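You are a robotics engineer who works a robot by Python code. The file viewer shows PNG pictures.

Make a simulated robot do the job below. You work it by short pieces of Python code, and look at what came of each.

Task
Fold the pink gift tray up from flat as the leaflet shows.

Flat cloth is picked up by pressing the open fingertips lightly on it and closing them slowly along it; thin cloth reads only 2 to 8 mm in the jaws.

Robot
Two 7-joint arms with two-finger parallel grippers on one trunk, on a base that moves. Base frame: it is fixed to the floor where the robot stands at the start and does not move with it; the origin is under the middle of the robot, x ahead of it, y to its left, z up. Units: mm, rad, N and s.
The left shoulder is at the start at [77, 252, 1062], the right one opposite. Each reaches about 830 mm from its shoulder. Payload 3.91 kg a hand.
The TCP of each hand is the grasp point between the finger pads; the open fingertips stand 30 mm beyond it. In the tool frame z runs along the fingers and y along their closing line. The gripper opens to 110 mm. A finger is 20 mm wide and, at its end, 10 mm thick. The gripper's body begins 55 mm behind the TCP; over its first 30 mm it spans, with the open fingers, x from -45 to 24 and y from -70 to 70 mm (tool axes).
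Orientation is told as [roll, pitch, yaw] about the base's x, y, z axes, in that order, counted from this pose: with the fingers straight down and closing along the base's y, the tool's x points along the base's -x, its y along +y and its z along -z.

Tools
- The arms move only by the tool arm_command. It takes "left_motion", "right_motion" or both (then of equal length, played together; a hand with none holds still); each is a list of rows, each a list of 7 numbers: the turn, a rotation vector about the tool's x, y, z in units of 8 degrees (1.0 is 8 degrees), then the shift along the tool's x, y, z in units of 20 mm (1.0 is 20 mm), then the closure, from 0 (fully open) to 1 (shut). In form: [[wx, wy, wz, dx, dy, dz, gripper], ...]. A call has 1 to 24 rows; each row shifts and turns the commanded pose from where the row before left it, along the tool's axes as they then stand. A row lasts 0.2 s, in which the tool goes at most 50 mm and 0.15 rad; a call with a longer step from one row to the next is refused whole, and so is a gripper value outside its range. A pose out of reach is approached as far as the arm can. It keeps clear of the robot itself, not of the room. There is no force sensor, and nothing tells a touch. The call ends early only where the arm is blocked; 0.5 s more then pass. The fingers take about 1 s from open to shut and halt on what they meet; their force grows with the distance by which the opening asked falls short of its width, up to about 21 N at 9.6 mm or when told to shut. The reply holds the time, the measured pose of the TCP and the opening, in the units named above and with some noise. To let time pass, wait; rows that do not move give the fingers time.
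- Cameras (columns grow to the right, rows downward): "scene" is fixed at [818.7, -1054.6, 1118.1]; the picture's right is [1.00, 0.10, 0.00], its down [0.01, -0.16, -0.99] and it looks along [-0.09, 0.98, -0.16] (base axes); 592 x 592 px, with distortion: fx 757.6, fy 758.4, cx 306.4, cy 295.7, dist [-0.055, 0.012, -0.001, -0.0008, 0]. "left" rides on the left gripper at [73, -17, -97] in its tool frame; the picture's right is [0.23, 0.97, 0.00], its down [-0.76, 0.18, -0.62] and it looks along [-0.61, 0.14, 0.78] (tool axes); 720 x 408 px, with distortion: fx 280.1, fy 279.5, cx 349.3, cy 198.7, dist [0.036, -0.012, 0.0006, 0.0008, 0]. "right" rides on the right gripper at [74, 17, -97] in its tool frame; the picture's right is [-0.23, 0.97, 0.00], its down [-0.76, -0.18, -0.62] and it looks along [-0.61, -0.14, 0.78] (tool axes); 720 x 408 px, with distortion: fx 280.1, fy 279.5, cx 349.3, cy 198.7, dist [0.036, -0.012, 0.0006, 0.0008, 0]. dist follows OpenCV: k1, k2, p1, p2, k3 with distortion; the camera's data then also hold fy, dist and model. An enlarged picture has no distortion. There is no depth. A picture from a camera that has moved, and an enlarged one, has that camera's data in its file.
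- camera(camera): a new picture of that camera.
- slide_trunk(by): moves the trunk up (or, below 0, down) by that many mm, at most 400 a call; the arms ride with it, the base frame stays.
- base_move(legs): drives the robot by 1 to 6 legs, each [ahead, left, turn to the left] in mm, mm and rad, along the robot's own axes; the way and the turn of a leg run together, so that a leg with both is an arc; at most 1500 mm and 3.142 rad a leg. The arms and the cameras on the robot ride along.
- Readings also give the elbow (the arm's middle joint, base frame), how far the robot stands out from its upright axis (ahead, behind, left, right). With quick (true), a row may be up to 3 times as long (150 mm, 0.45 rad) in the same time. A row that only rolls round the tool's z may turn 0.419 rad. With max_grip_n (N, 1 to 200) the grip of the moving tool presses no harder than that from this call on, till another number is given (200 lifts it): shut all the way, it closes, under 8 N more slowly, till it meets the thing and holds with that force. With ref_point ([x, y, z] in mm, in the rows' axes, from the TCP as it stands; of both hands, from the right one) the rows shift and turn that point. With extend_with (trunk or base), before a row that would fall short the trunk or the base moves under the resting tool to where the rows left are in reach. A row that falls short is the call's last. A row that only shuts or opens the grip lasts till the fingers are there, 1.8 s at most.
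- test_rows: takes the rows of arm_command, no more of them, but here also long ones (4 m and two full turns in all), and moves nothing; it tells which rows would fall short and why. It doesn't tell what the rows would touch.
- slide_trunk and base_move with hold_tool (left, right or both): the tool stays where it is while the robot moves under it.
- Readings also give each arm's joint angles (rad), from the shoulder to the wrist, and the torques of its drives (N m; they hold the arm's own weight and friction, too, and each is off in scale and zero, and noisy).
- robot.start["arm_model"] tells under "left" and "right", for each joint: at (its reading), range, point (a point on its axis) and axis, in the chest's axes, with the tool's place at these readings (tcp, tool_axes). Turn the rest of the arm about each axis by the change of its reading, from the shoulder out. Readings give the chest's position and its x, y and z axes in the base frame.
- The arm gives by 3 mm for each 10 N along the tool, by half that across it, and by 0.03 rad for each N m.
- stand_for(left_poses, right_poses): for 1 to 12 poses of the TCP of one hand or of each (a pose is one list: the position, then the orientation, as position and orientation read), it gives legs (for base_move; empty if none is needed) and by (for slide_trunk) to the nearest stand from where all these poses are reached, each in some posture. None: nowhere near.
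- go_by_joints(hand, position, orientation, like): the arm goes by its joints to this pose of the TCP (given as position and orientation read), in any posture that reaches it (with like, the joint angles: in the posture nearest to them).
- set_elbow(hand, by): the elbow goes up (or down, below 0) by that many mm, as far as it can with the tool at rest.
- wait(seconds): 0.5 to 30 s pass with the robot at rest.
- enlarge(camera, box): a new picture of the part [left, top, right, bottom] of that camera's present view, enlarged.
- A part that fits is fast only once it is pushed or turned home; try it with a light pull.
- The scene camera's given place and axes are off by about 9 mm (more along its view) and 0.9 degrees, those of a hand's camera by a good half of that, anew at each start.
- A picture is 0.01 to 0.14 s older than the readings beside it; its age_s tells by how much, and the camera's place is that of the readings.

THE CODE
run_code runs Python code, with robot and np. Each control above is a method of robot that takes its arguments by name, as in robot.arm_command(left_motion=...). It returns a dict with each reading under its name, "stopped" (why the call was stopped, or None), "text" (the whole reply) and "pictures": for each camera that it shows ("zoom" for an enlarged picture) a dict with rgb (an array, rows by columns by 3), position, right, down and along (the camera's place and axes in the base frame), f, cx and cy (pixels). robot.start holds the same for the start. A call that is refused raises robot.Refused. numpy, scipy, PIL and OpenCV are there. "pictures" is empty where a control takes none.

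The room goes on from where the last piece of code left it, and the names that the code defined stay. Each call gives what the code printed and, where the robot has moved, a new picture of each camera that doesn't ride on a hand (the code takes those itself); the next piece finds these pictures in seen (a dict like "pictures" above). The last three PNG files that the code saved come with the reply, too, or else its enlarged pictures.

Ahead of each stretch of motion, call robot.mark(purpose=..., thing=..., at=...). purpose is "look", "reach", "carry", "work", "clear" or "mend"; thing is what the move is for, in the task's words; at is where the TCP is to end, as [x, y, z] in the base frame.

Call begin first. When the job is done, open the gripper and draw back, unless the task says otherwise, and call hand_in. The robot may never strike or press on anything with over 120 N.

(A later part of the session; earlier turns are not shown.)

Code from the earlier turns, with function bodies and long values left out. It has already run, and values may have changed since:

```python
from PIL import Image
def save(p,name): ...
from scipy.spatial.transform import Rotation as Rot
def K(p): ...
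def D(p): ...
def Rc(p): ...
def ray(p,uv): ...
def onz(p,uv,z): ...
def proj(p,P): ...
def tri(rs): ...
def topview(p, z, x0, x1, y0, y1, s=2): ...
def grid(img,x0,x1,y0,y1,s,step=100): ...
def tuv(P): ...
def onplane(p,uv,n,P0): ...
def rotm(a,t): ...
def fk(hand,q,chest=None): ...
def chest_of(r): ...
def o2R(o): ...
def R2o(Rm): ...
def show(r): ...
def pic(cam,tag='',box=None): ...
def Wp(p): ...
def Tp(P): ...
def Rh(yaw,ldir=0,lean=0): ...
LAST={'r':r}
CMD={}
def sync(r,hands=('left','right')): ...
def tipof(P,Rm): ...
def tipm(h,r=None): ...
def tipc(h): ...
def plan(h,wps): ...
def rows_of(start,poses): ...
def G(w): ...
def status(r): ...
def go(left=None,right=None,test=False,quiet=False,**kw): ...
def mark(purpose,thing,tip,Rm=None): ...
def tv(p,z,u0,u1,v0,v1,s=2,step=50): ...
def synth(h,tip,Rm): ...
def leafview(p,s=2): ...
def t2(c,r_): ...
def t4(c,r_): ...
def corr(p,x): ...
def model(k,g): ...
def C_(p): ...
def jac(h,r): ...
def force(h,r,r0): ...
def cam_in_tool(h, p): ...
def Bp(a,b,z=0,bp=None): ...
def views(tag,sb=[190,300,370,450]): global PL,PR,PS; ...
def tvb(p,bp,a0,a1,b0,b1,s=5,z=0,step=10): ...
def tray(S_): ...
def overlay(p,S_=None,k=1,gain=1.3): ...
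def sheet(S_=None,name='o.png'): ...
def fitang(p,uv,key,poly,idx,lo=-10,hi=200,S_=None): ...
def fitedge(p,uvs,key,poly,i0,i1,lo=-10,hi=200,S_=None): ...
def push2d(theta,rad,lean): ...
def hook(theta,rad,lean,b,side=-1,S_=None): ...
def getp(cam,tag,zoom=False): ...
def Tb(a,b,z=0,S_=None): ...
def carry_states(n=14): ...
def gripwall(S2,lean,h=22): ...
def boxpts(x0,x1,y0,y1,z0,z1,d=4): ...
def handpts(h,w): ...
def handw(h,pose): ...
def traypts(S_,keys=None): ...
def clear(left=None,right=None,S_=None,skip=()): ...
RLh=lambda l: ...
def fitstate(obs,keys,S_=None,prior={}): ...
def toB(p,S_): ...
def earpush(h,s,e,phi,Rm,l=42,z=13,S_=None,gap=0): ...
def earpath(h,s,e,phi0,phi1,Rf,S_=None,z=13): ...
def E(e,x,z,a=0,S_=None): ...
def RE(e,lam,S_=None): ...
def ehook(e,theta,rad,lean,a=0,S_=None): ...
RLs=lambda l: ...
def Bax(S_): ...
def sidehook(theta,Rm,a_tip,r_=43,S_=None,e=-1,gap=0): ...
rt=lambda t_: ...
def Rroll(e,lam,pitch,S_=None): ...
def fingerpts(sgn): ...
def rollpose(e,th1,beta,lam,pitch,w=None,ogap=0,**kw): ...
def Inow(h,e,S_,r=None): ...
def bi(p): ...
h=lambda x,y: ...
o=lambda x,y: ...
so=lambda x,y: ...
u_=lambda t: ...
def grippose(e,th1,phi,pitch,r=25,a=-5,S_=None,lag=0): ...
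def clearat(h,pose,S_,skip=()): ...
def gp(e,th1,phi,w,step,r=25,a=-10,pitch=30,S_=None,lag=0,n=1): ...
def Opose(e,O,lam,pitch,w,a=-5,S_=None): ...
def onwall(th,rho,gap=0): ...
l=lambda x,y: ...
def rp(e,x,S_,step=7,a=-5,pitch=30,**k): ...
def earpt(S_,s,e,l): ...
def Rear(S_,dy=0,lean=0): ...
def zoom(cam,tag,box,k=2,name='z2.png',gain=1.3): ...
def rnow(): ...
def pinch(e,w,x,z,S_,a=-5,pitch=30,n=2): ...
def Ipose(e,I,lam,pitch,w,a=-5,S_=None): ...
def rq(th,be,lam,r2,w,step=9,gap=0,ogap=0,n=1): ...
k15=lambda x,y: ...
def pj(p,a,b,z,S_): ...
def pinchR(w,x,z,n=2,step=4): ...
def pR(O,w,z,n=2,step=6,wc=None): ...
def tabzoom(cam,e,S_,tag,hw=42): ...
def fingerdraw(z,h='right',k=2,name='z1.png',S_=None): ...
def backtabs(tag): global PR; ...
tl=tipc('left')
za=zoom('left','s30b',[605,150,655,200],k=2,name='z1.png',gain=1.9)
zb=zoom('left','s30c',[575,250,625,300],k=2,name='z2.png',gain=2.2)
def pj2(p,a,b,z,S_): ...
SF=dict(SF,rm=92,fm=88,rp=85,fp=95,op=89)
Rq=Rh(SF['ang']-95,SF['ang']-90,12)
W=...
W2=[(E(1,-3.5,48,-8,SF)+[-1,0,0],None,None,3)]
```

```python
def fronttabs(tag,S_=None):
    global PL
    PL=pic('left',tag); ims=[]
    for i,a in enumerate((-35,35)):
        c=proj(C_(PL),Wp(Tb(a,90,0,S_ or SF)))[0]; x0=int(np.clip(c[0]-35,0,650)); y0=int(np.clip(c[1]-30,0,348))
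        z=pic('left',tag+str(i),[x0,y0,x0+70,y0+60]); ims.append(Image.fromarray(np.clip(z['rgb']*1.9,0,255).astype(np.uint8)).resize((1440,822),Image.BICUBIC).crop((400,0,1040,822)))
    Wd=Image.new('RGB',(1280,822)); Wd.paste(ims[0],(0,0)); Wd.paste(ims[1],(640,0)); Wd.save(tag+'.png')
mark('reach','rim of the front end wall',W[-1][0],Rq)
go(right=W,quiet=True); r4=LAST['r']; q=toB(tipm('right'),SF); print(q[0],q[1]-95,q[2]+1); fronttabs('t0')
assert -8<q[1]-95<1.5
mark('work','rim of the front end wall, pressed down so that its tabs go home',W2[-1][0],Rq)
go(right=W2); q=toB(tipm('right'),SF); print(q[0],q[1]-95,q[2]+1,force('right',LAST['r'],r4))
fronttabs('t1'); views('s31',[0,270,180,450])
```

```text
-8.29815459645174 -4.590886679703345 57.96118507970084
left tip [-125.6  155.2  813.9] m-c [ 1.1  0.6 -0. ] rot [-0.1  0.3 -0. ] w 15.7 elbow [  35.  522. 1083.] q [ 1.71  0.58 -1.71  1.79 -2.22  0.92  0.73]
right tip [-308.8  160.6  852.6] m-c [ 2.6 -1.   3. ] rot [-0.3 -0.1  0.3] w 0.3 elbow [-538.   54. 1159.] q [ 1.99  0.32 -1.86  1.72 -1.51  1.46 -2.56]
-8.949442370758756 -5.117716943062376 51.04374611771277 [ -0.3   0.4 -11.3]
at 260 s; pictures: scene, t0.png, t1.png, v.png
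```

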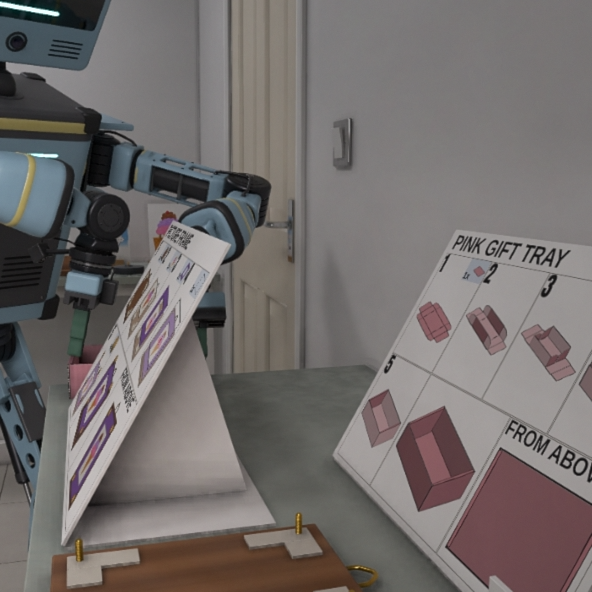

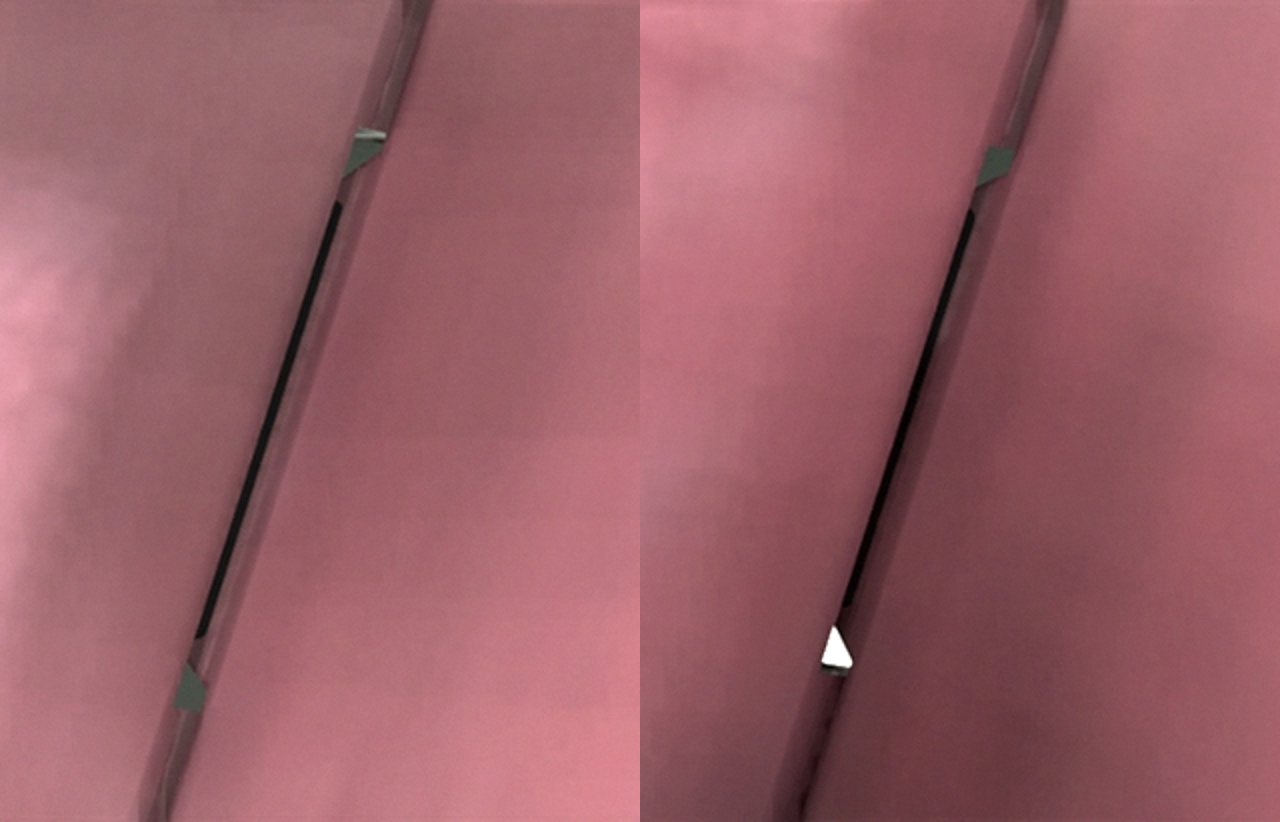

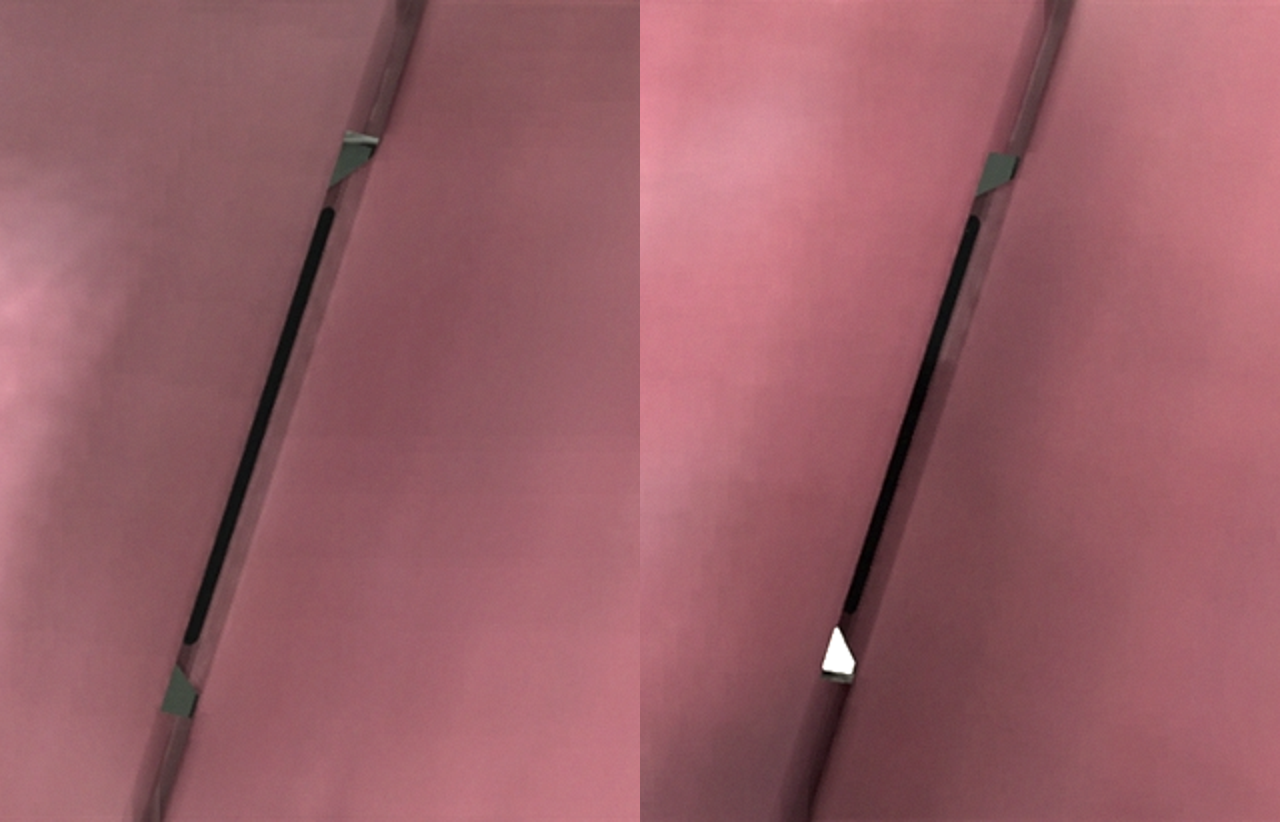

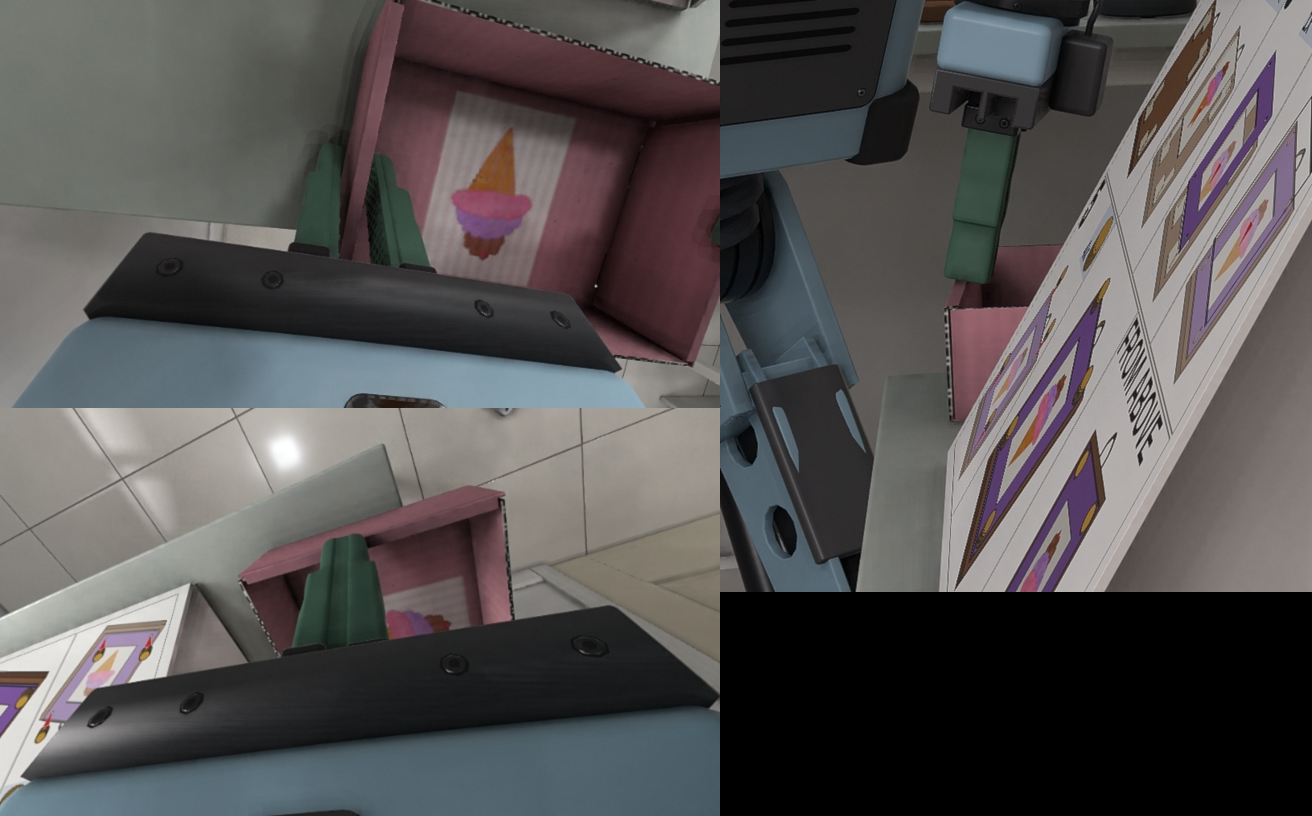

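```python
tr=tipc('right'); tl=tipc('left'); Rl=CMD['left'][1]
WR=[(tr+[0,0,20],None,None,10),(np.array([-335,168,895.]),Rh(SF['ang']-92,180,4),G(40),20),(np.array([-365,165,935.]),Rh(SF['ang']-90,180,20),G(90),20)]
SN_=dict(SF,v=SF['v']-34.5,ang=89.6)
q=toB(tl,SF); t2=Tb(q[0],q[1],q[2],SN_); R2=Rot.from_euler('z',SN_['ang']-SF['ang'],degrees=True).as_matrix()@Rl
WL=[(tl,None,G(16),5,1),(tl,None,G(5),5,4),(t2,R2,G(5),7)]
clear(left=WL,right=WR); go(left=WL,right=WR,test=True)
mark('clear','front end wall of the pink gift tray',WR[-1][0],WR[-1][1])
go(left=WL[:2],right=WR,quiet=True)
mark('carry','folded pink gift tray, wholly onto the table',t2,R2)
go(left=WL[2:])
SF=SN_; views('s32',[0,270,180,450]); sheet(SF)
```

```text
10 rows; clearances <30: {'lf:table': (8.9, 9)}
10 rows: every row is in reach
left tip [-124.4  125.9  814.4] m-c [2.  0.9 0.5] rot [-0.2  0.1 -0. ] w 6.3 elbow [  24.  499. 1077.] q [ 1.71  0.5  -1.69  1.68 -2.2   0.93  0.74]
right tip [-363.1  165.4  932.4] m-c [ 1.9  0.4 -2.6] rot [-0.   0.4  0.1] w 89.8 elbow [-715.   34. 1185.] q [ 2.07  0.85 -1.76  2.35 -1.81  1.15 -2.48]
at 263 s; pictures: scene, v.png, o.png
```

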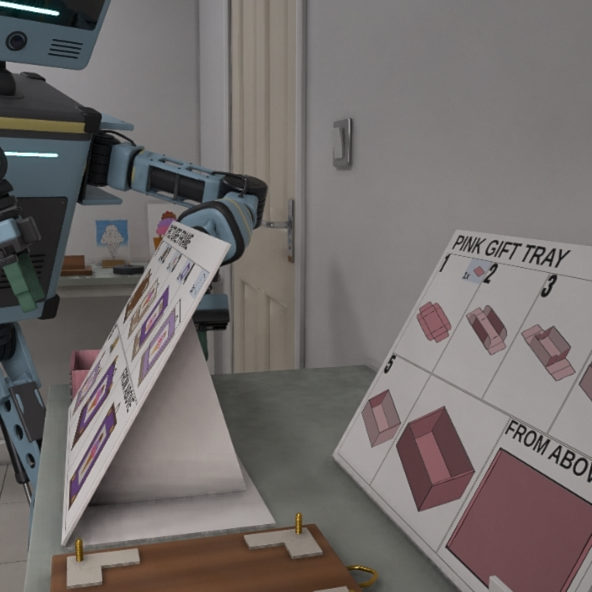

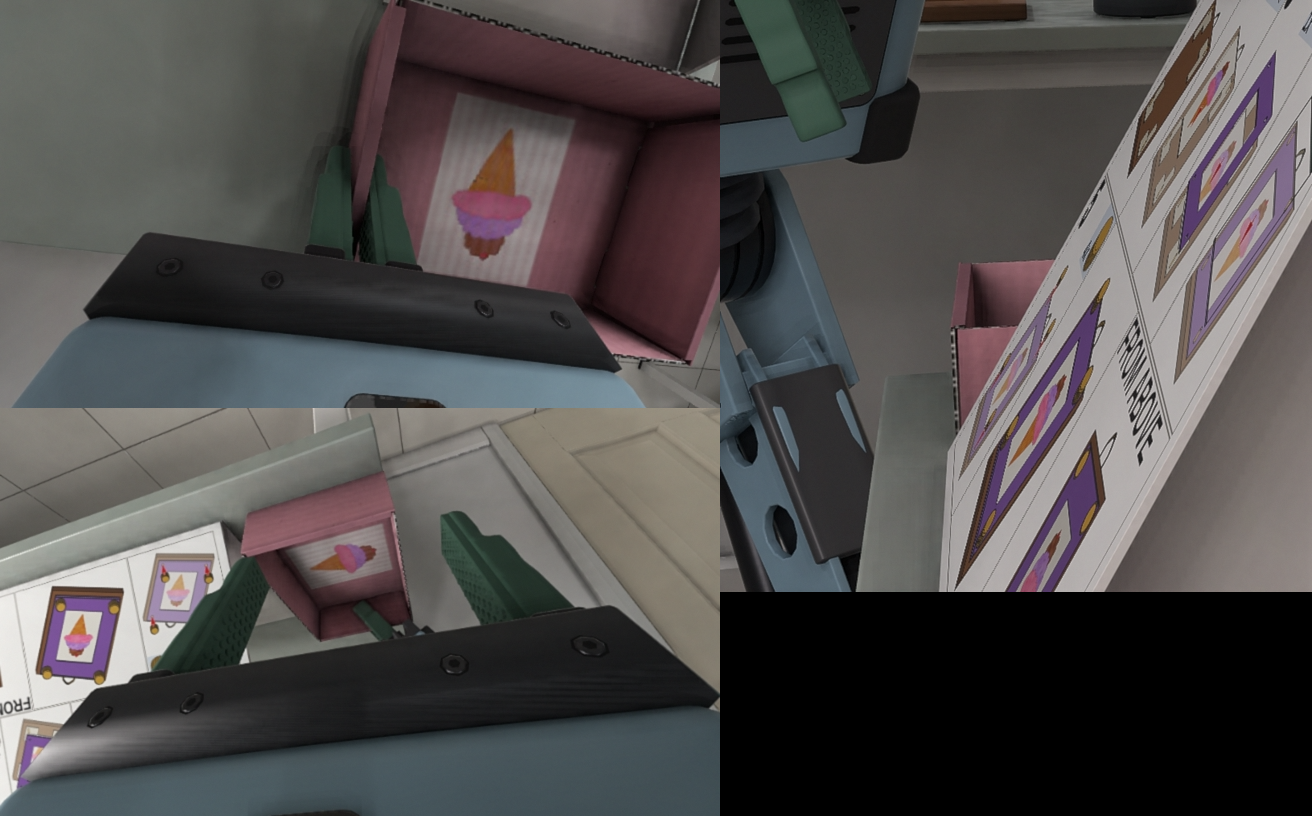

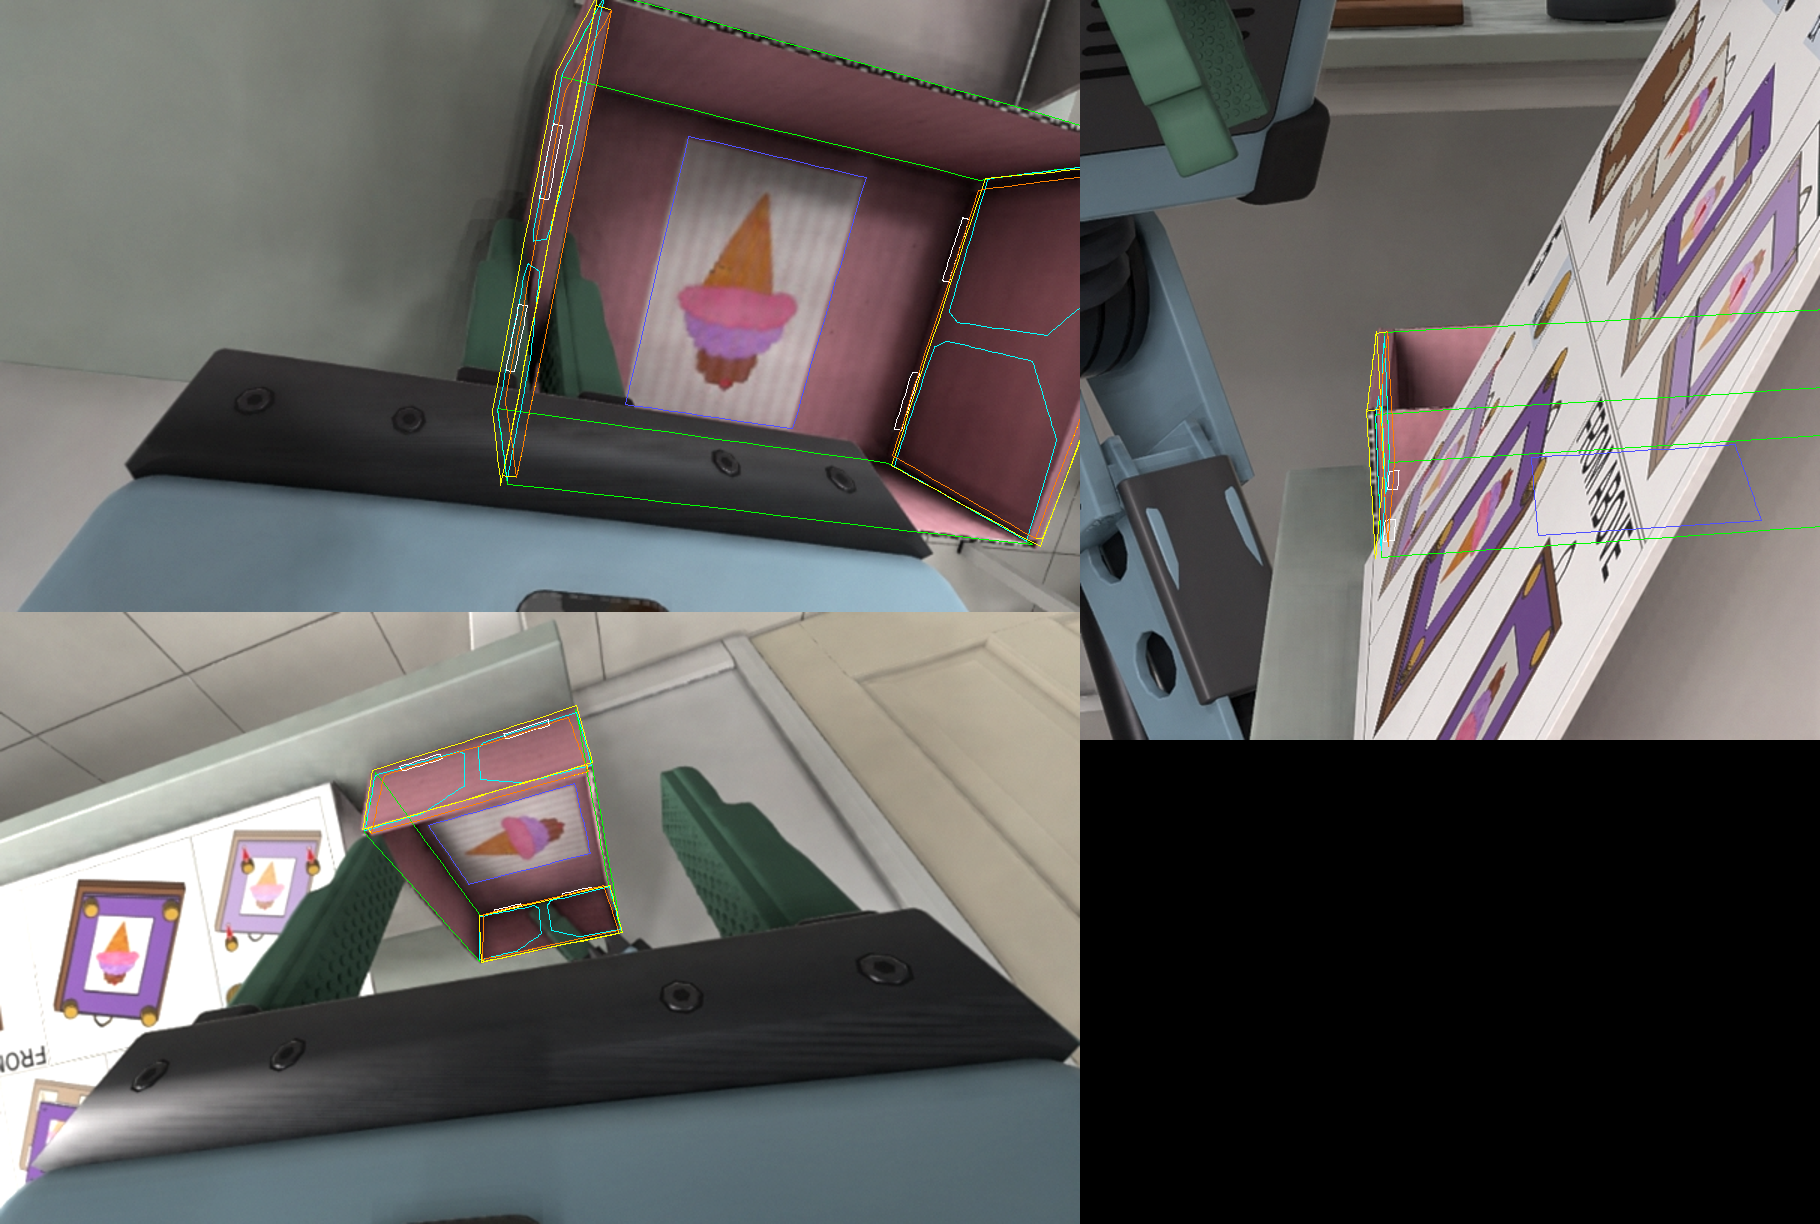

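```python
fronttabs('t0'); tl=tipc('left')
WL=[(tl,None,G(24),5,2),(tl+[0,12,35],None,G(30),18),(tl+[4,28,75],Rroll(-1,6,24,SF),G(40),20),(tl+[22,50,115],Rroll(-1,20,15,SF),G(90),22)]
clear(left=WL,S_=SF,skip=('floor','emm','epm')); go(left=WL,test=True)
mark('clear','folded pink gift tray',WL[-1][0],WL[-1][1])
go(left=WL,max_grip_n=200); robot.wait(seconds=4)
views('s33',[0,270,180,450]); sheet(SF)
```

```text
11 rows; clearances <30: {'lf:table': (8.9, 1), 'lf:om': (4.1, 0), 'lf:rm': (4.2, 0), 'lf:fm': (5.7, 0), 'lb:wp': (23.0, 1), 'lb:om': (21.6, 0), 'lb:rm': (21.7, 1), 'lb:fm': (21.8, 0)}
11 rows: every row is in reach
left tip [-101.7  176.1  928.1] m-c [ 2.7  1.1 -0.8] rot [-0.3  0.1 -0.3] w 89.7 elbow [  51.  533. 1130.] q [ 1.85  0.64 -1.49  1.62 -1.43  1.21  0.35]
right tip [-363.2  165.4  932.3] m-c [ 1.8  0.4 -2.7] rot [-0.   0.4  0.1] w 89.8 elbow [-715.   34. 1185.] q [ 2.07  0.85 -1.76  2.35 -1.81  1.15 -2.48]
at 270 s; pictures: scene, t0.png, v.png, o.png
```

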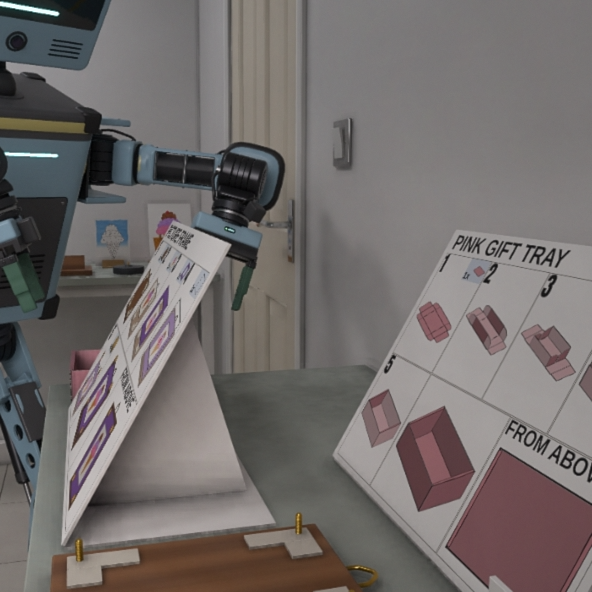

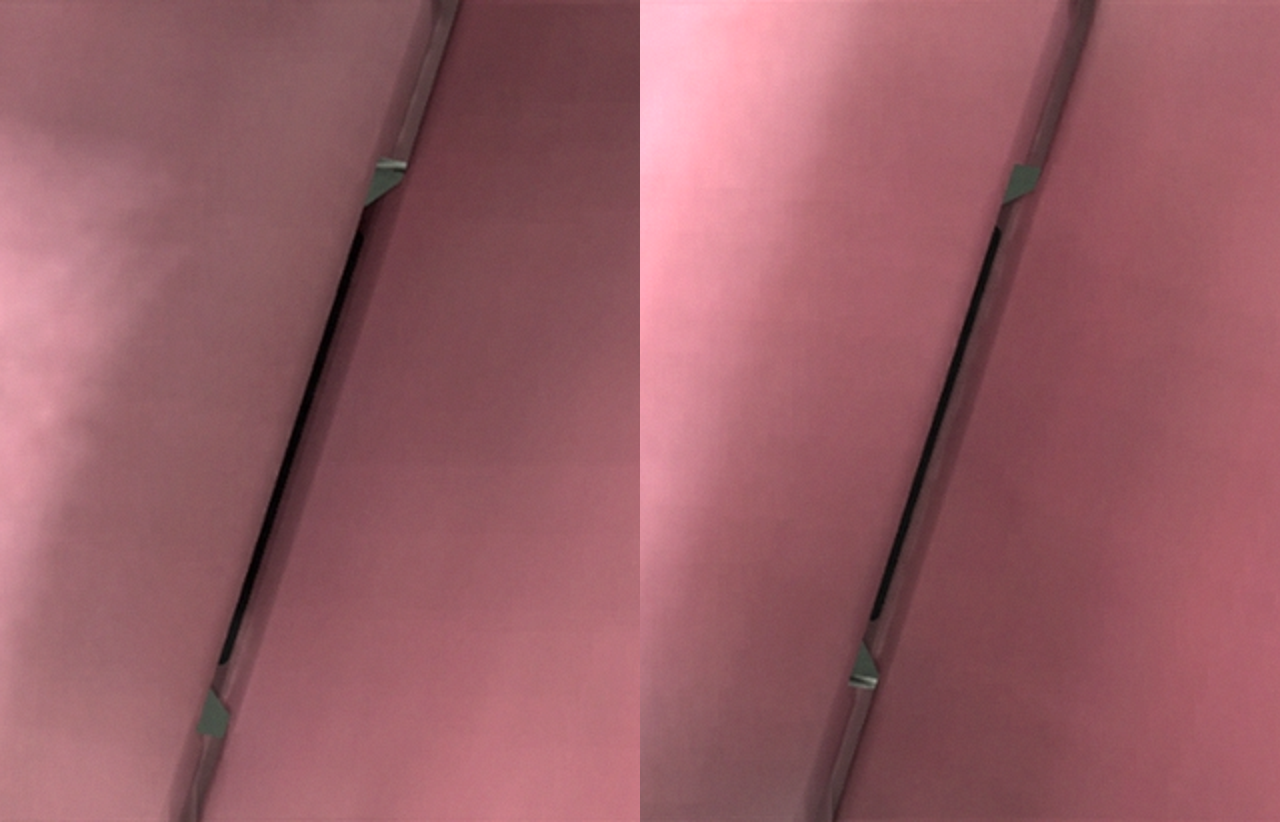

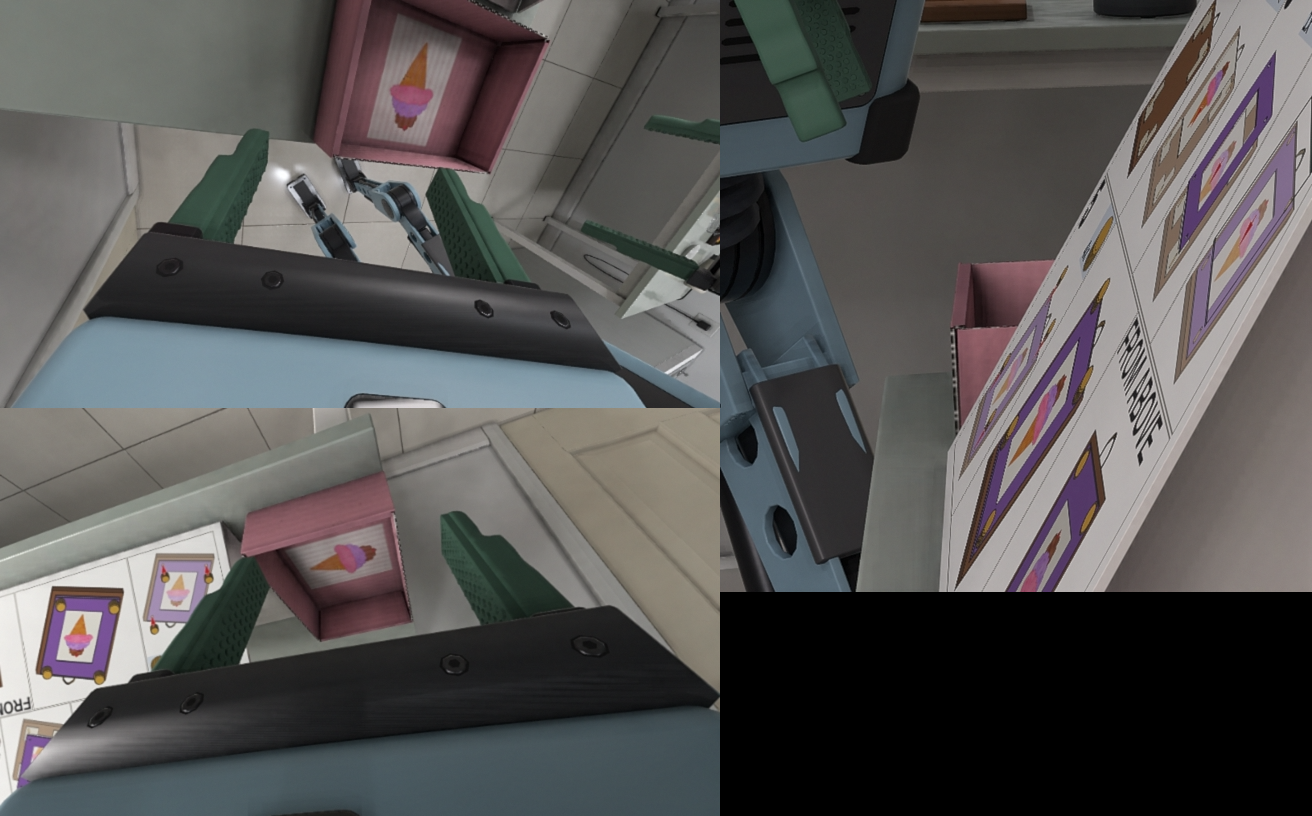

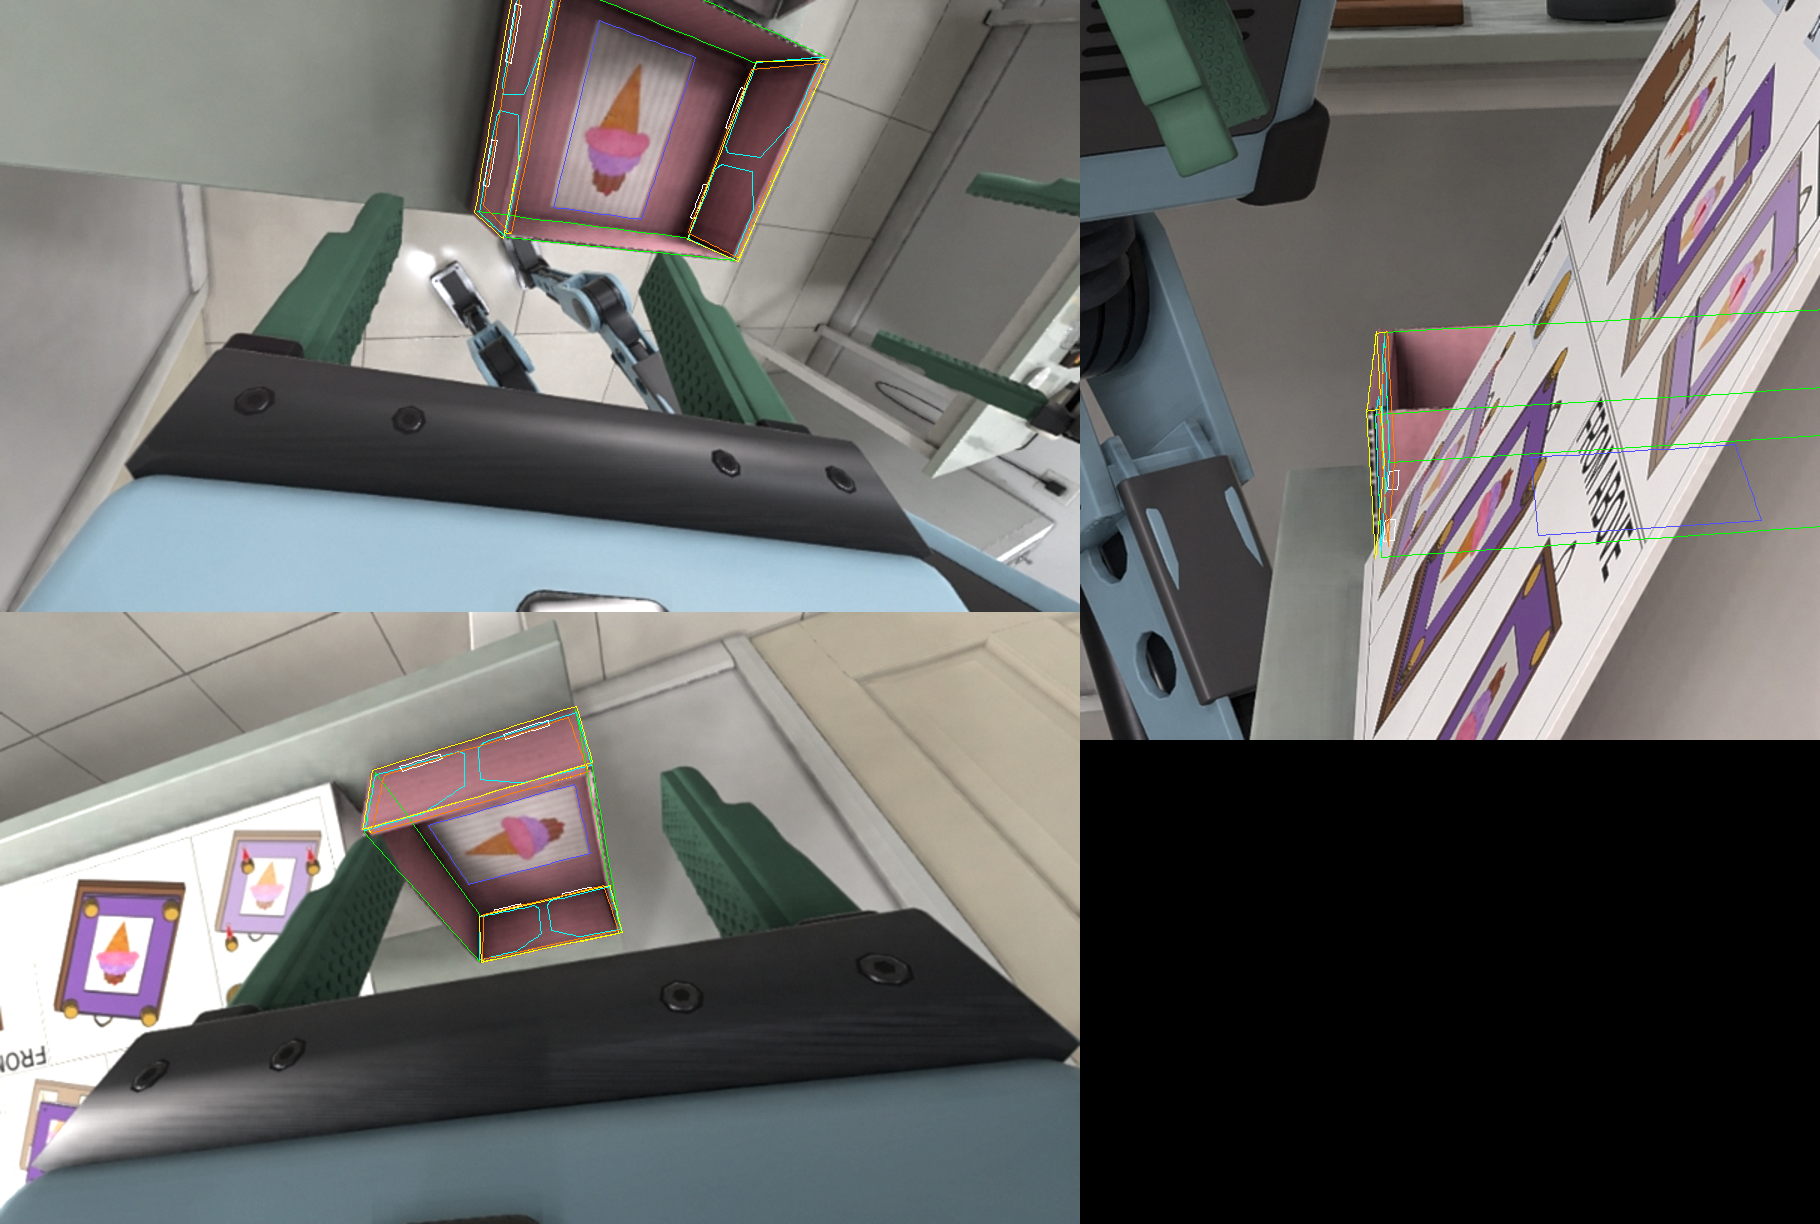

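```python
robot.wait(seconds=10)
zoom('left','f1',[455,45,520,160],k=1.6,name='z1.png',gain=1.9); zoom('right','f2',[315,175,415,235],k=1.6,name='z2.png',gain=1.9); zoom('scene','f3',[330,225,592,520],k=1.8,name='z3.png',gain=1.2)
```

```text
at 280 s; pictures: scene, z1.png, z2.png, z3.png
```

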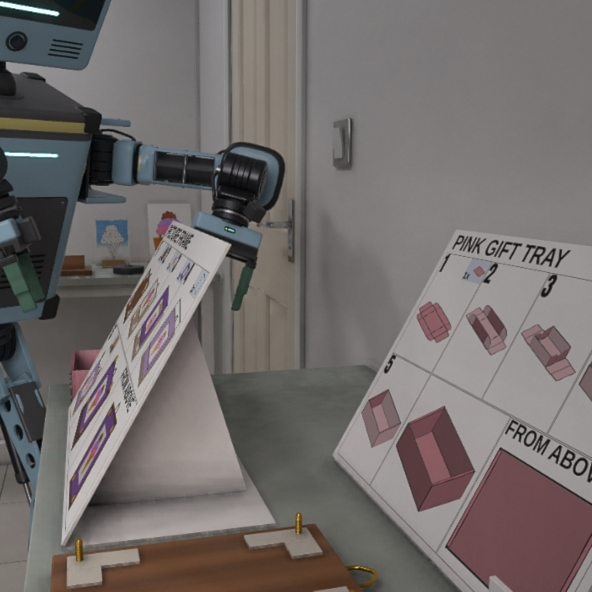

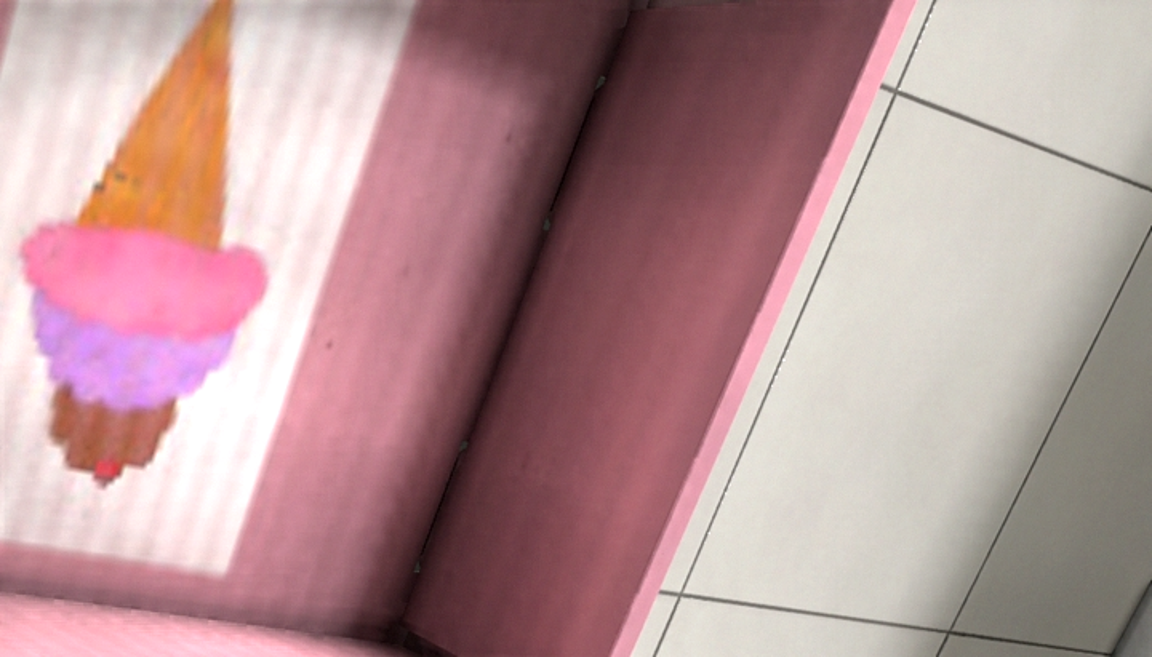

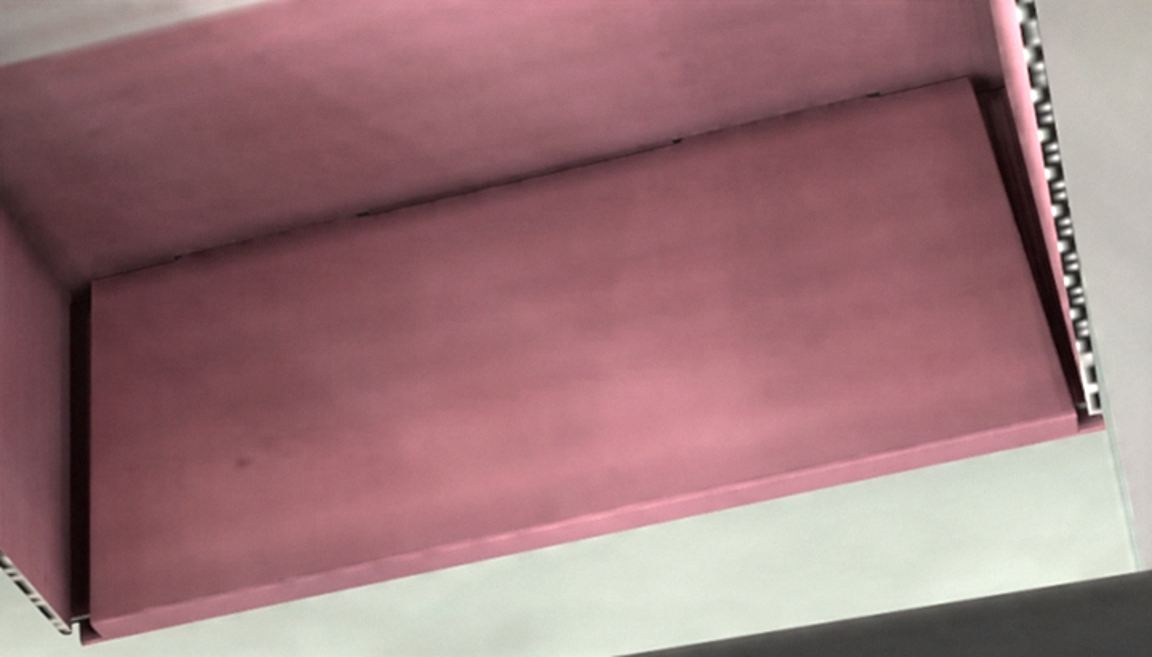

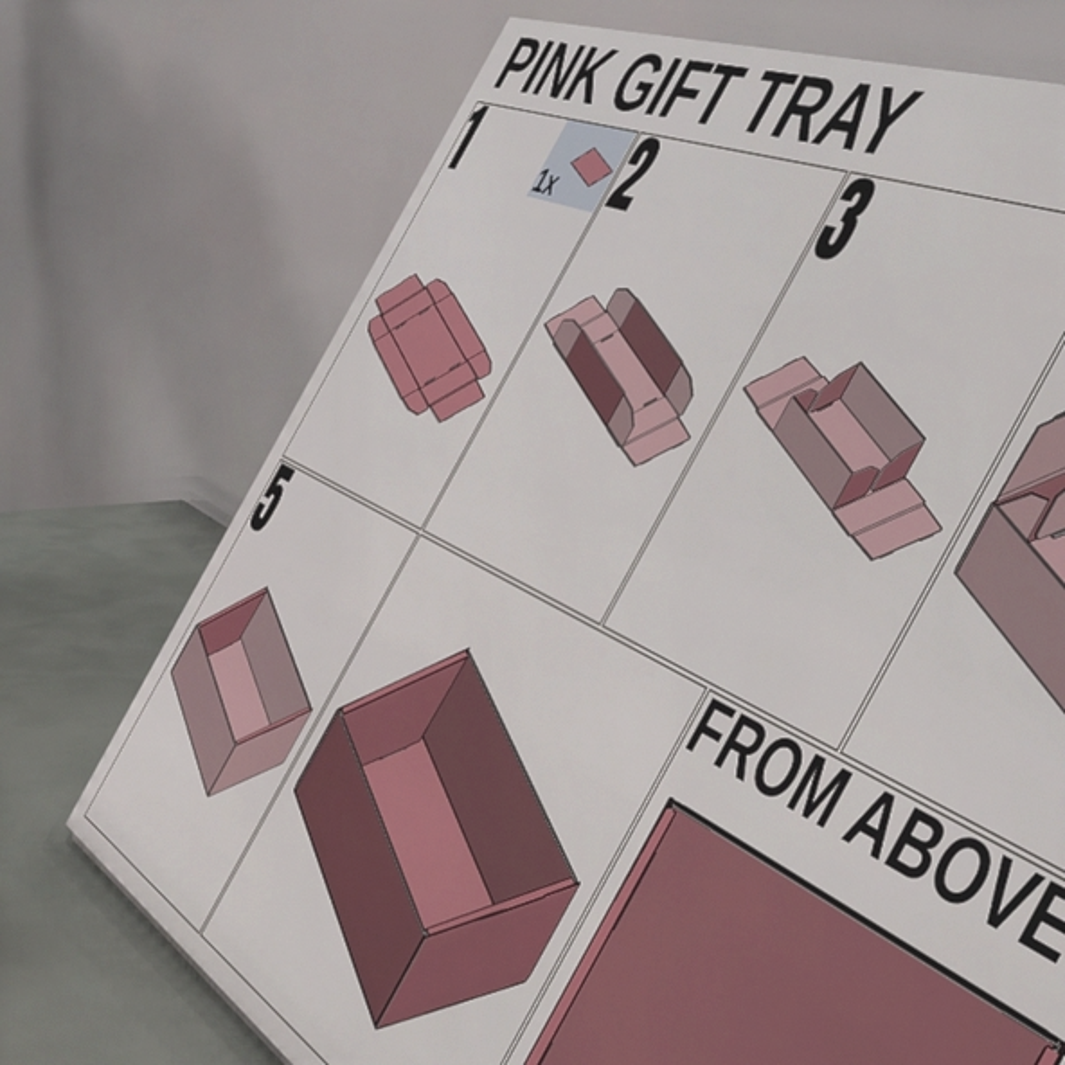

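```python
fronttabs('t0')
z=zoom('left','f4',[305,0,560,185],k=2,name='z1.png',gain=1.5); overlay(z,dict(SF,om=88.5,op=88.5,rm=91,fm=89,rp=91,fp=90),2).save('z2.png')
```

```text
at 280 s; pictures: t0.png, z1.png, z2.png
```

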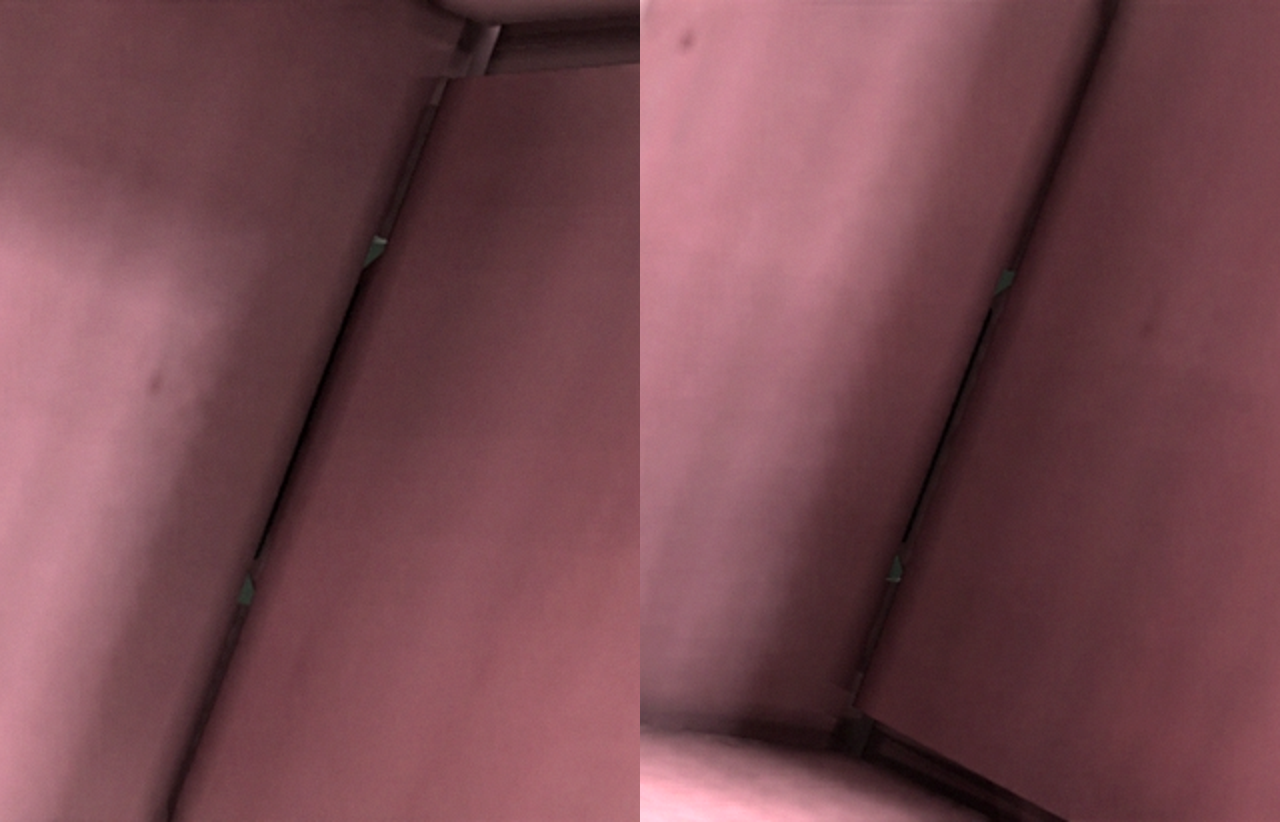

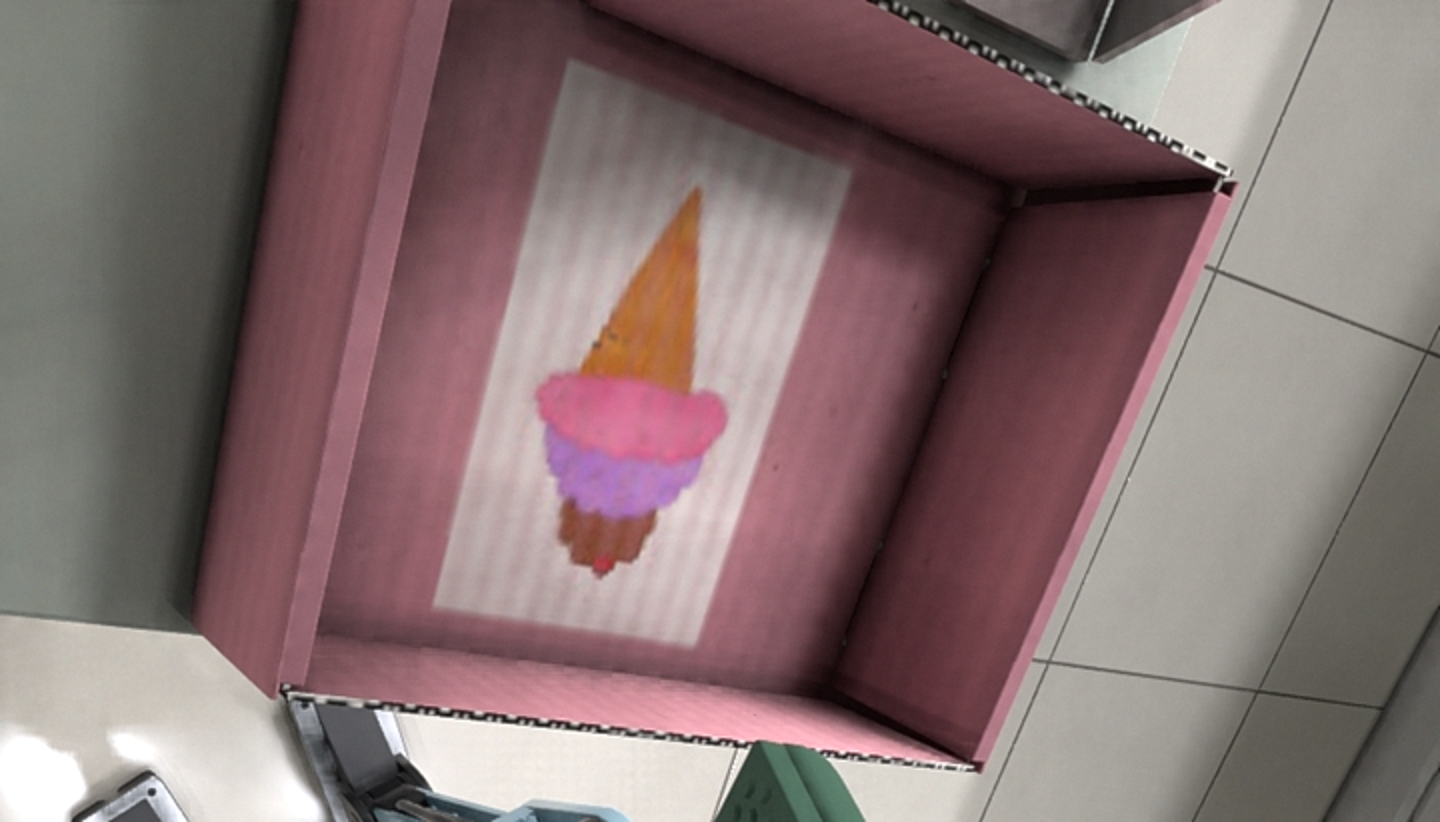

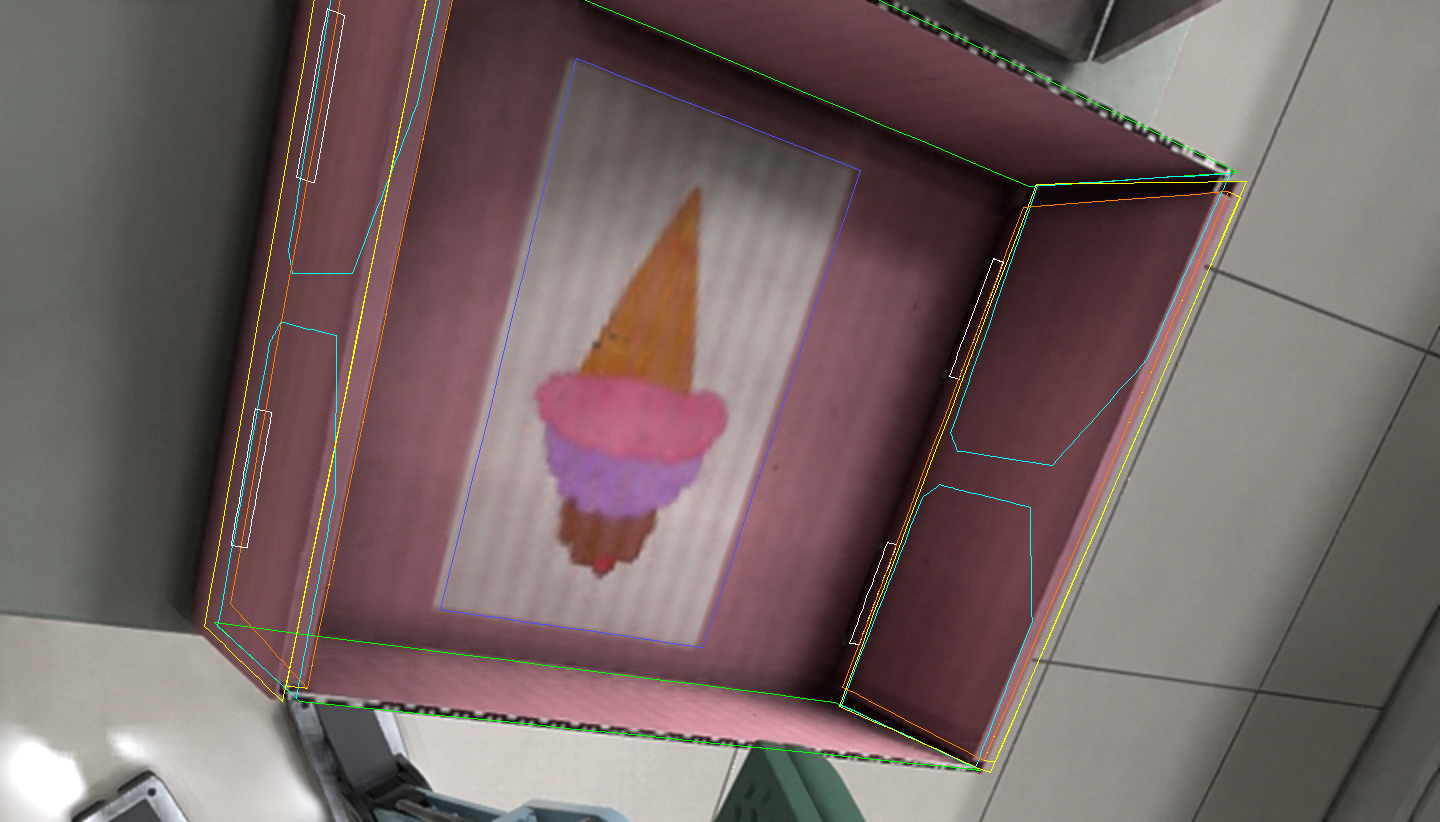

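Request:
hand_in()

```text
Handed in.
```

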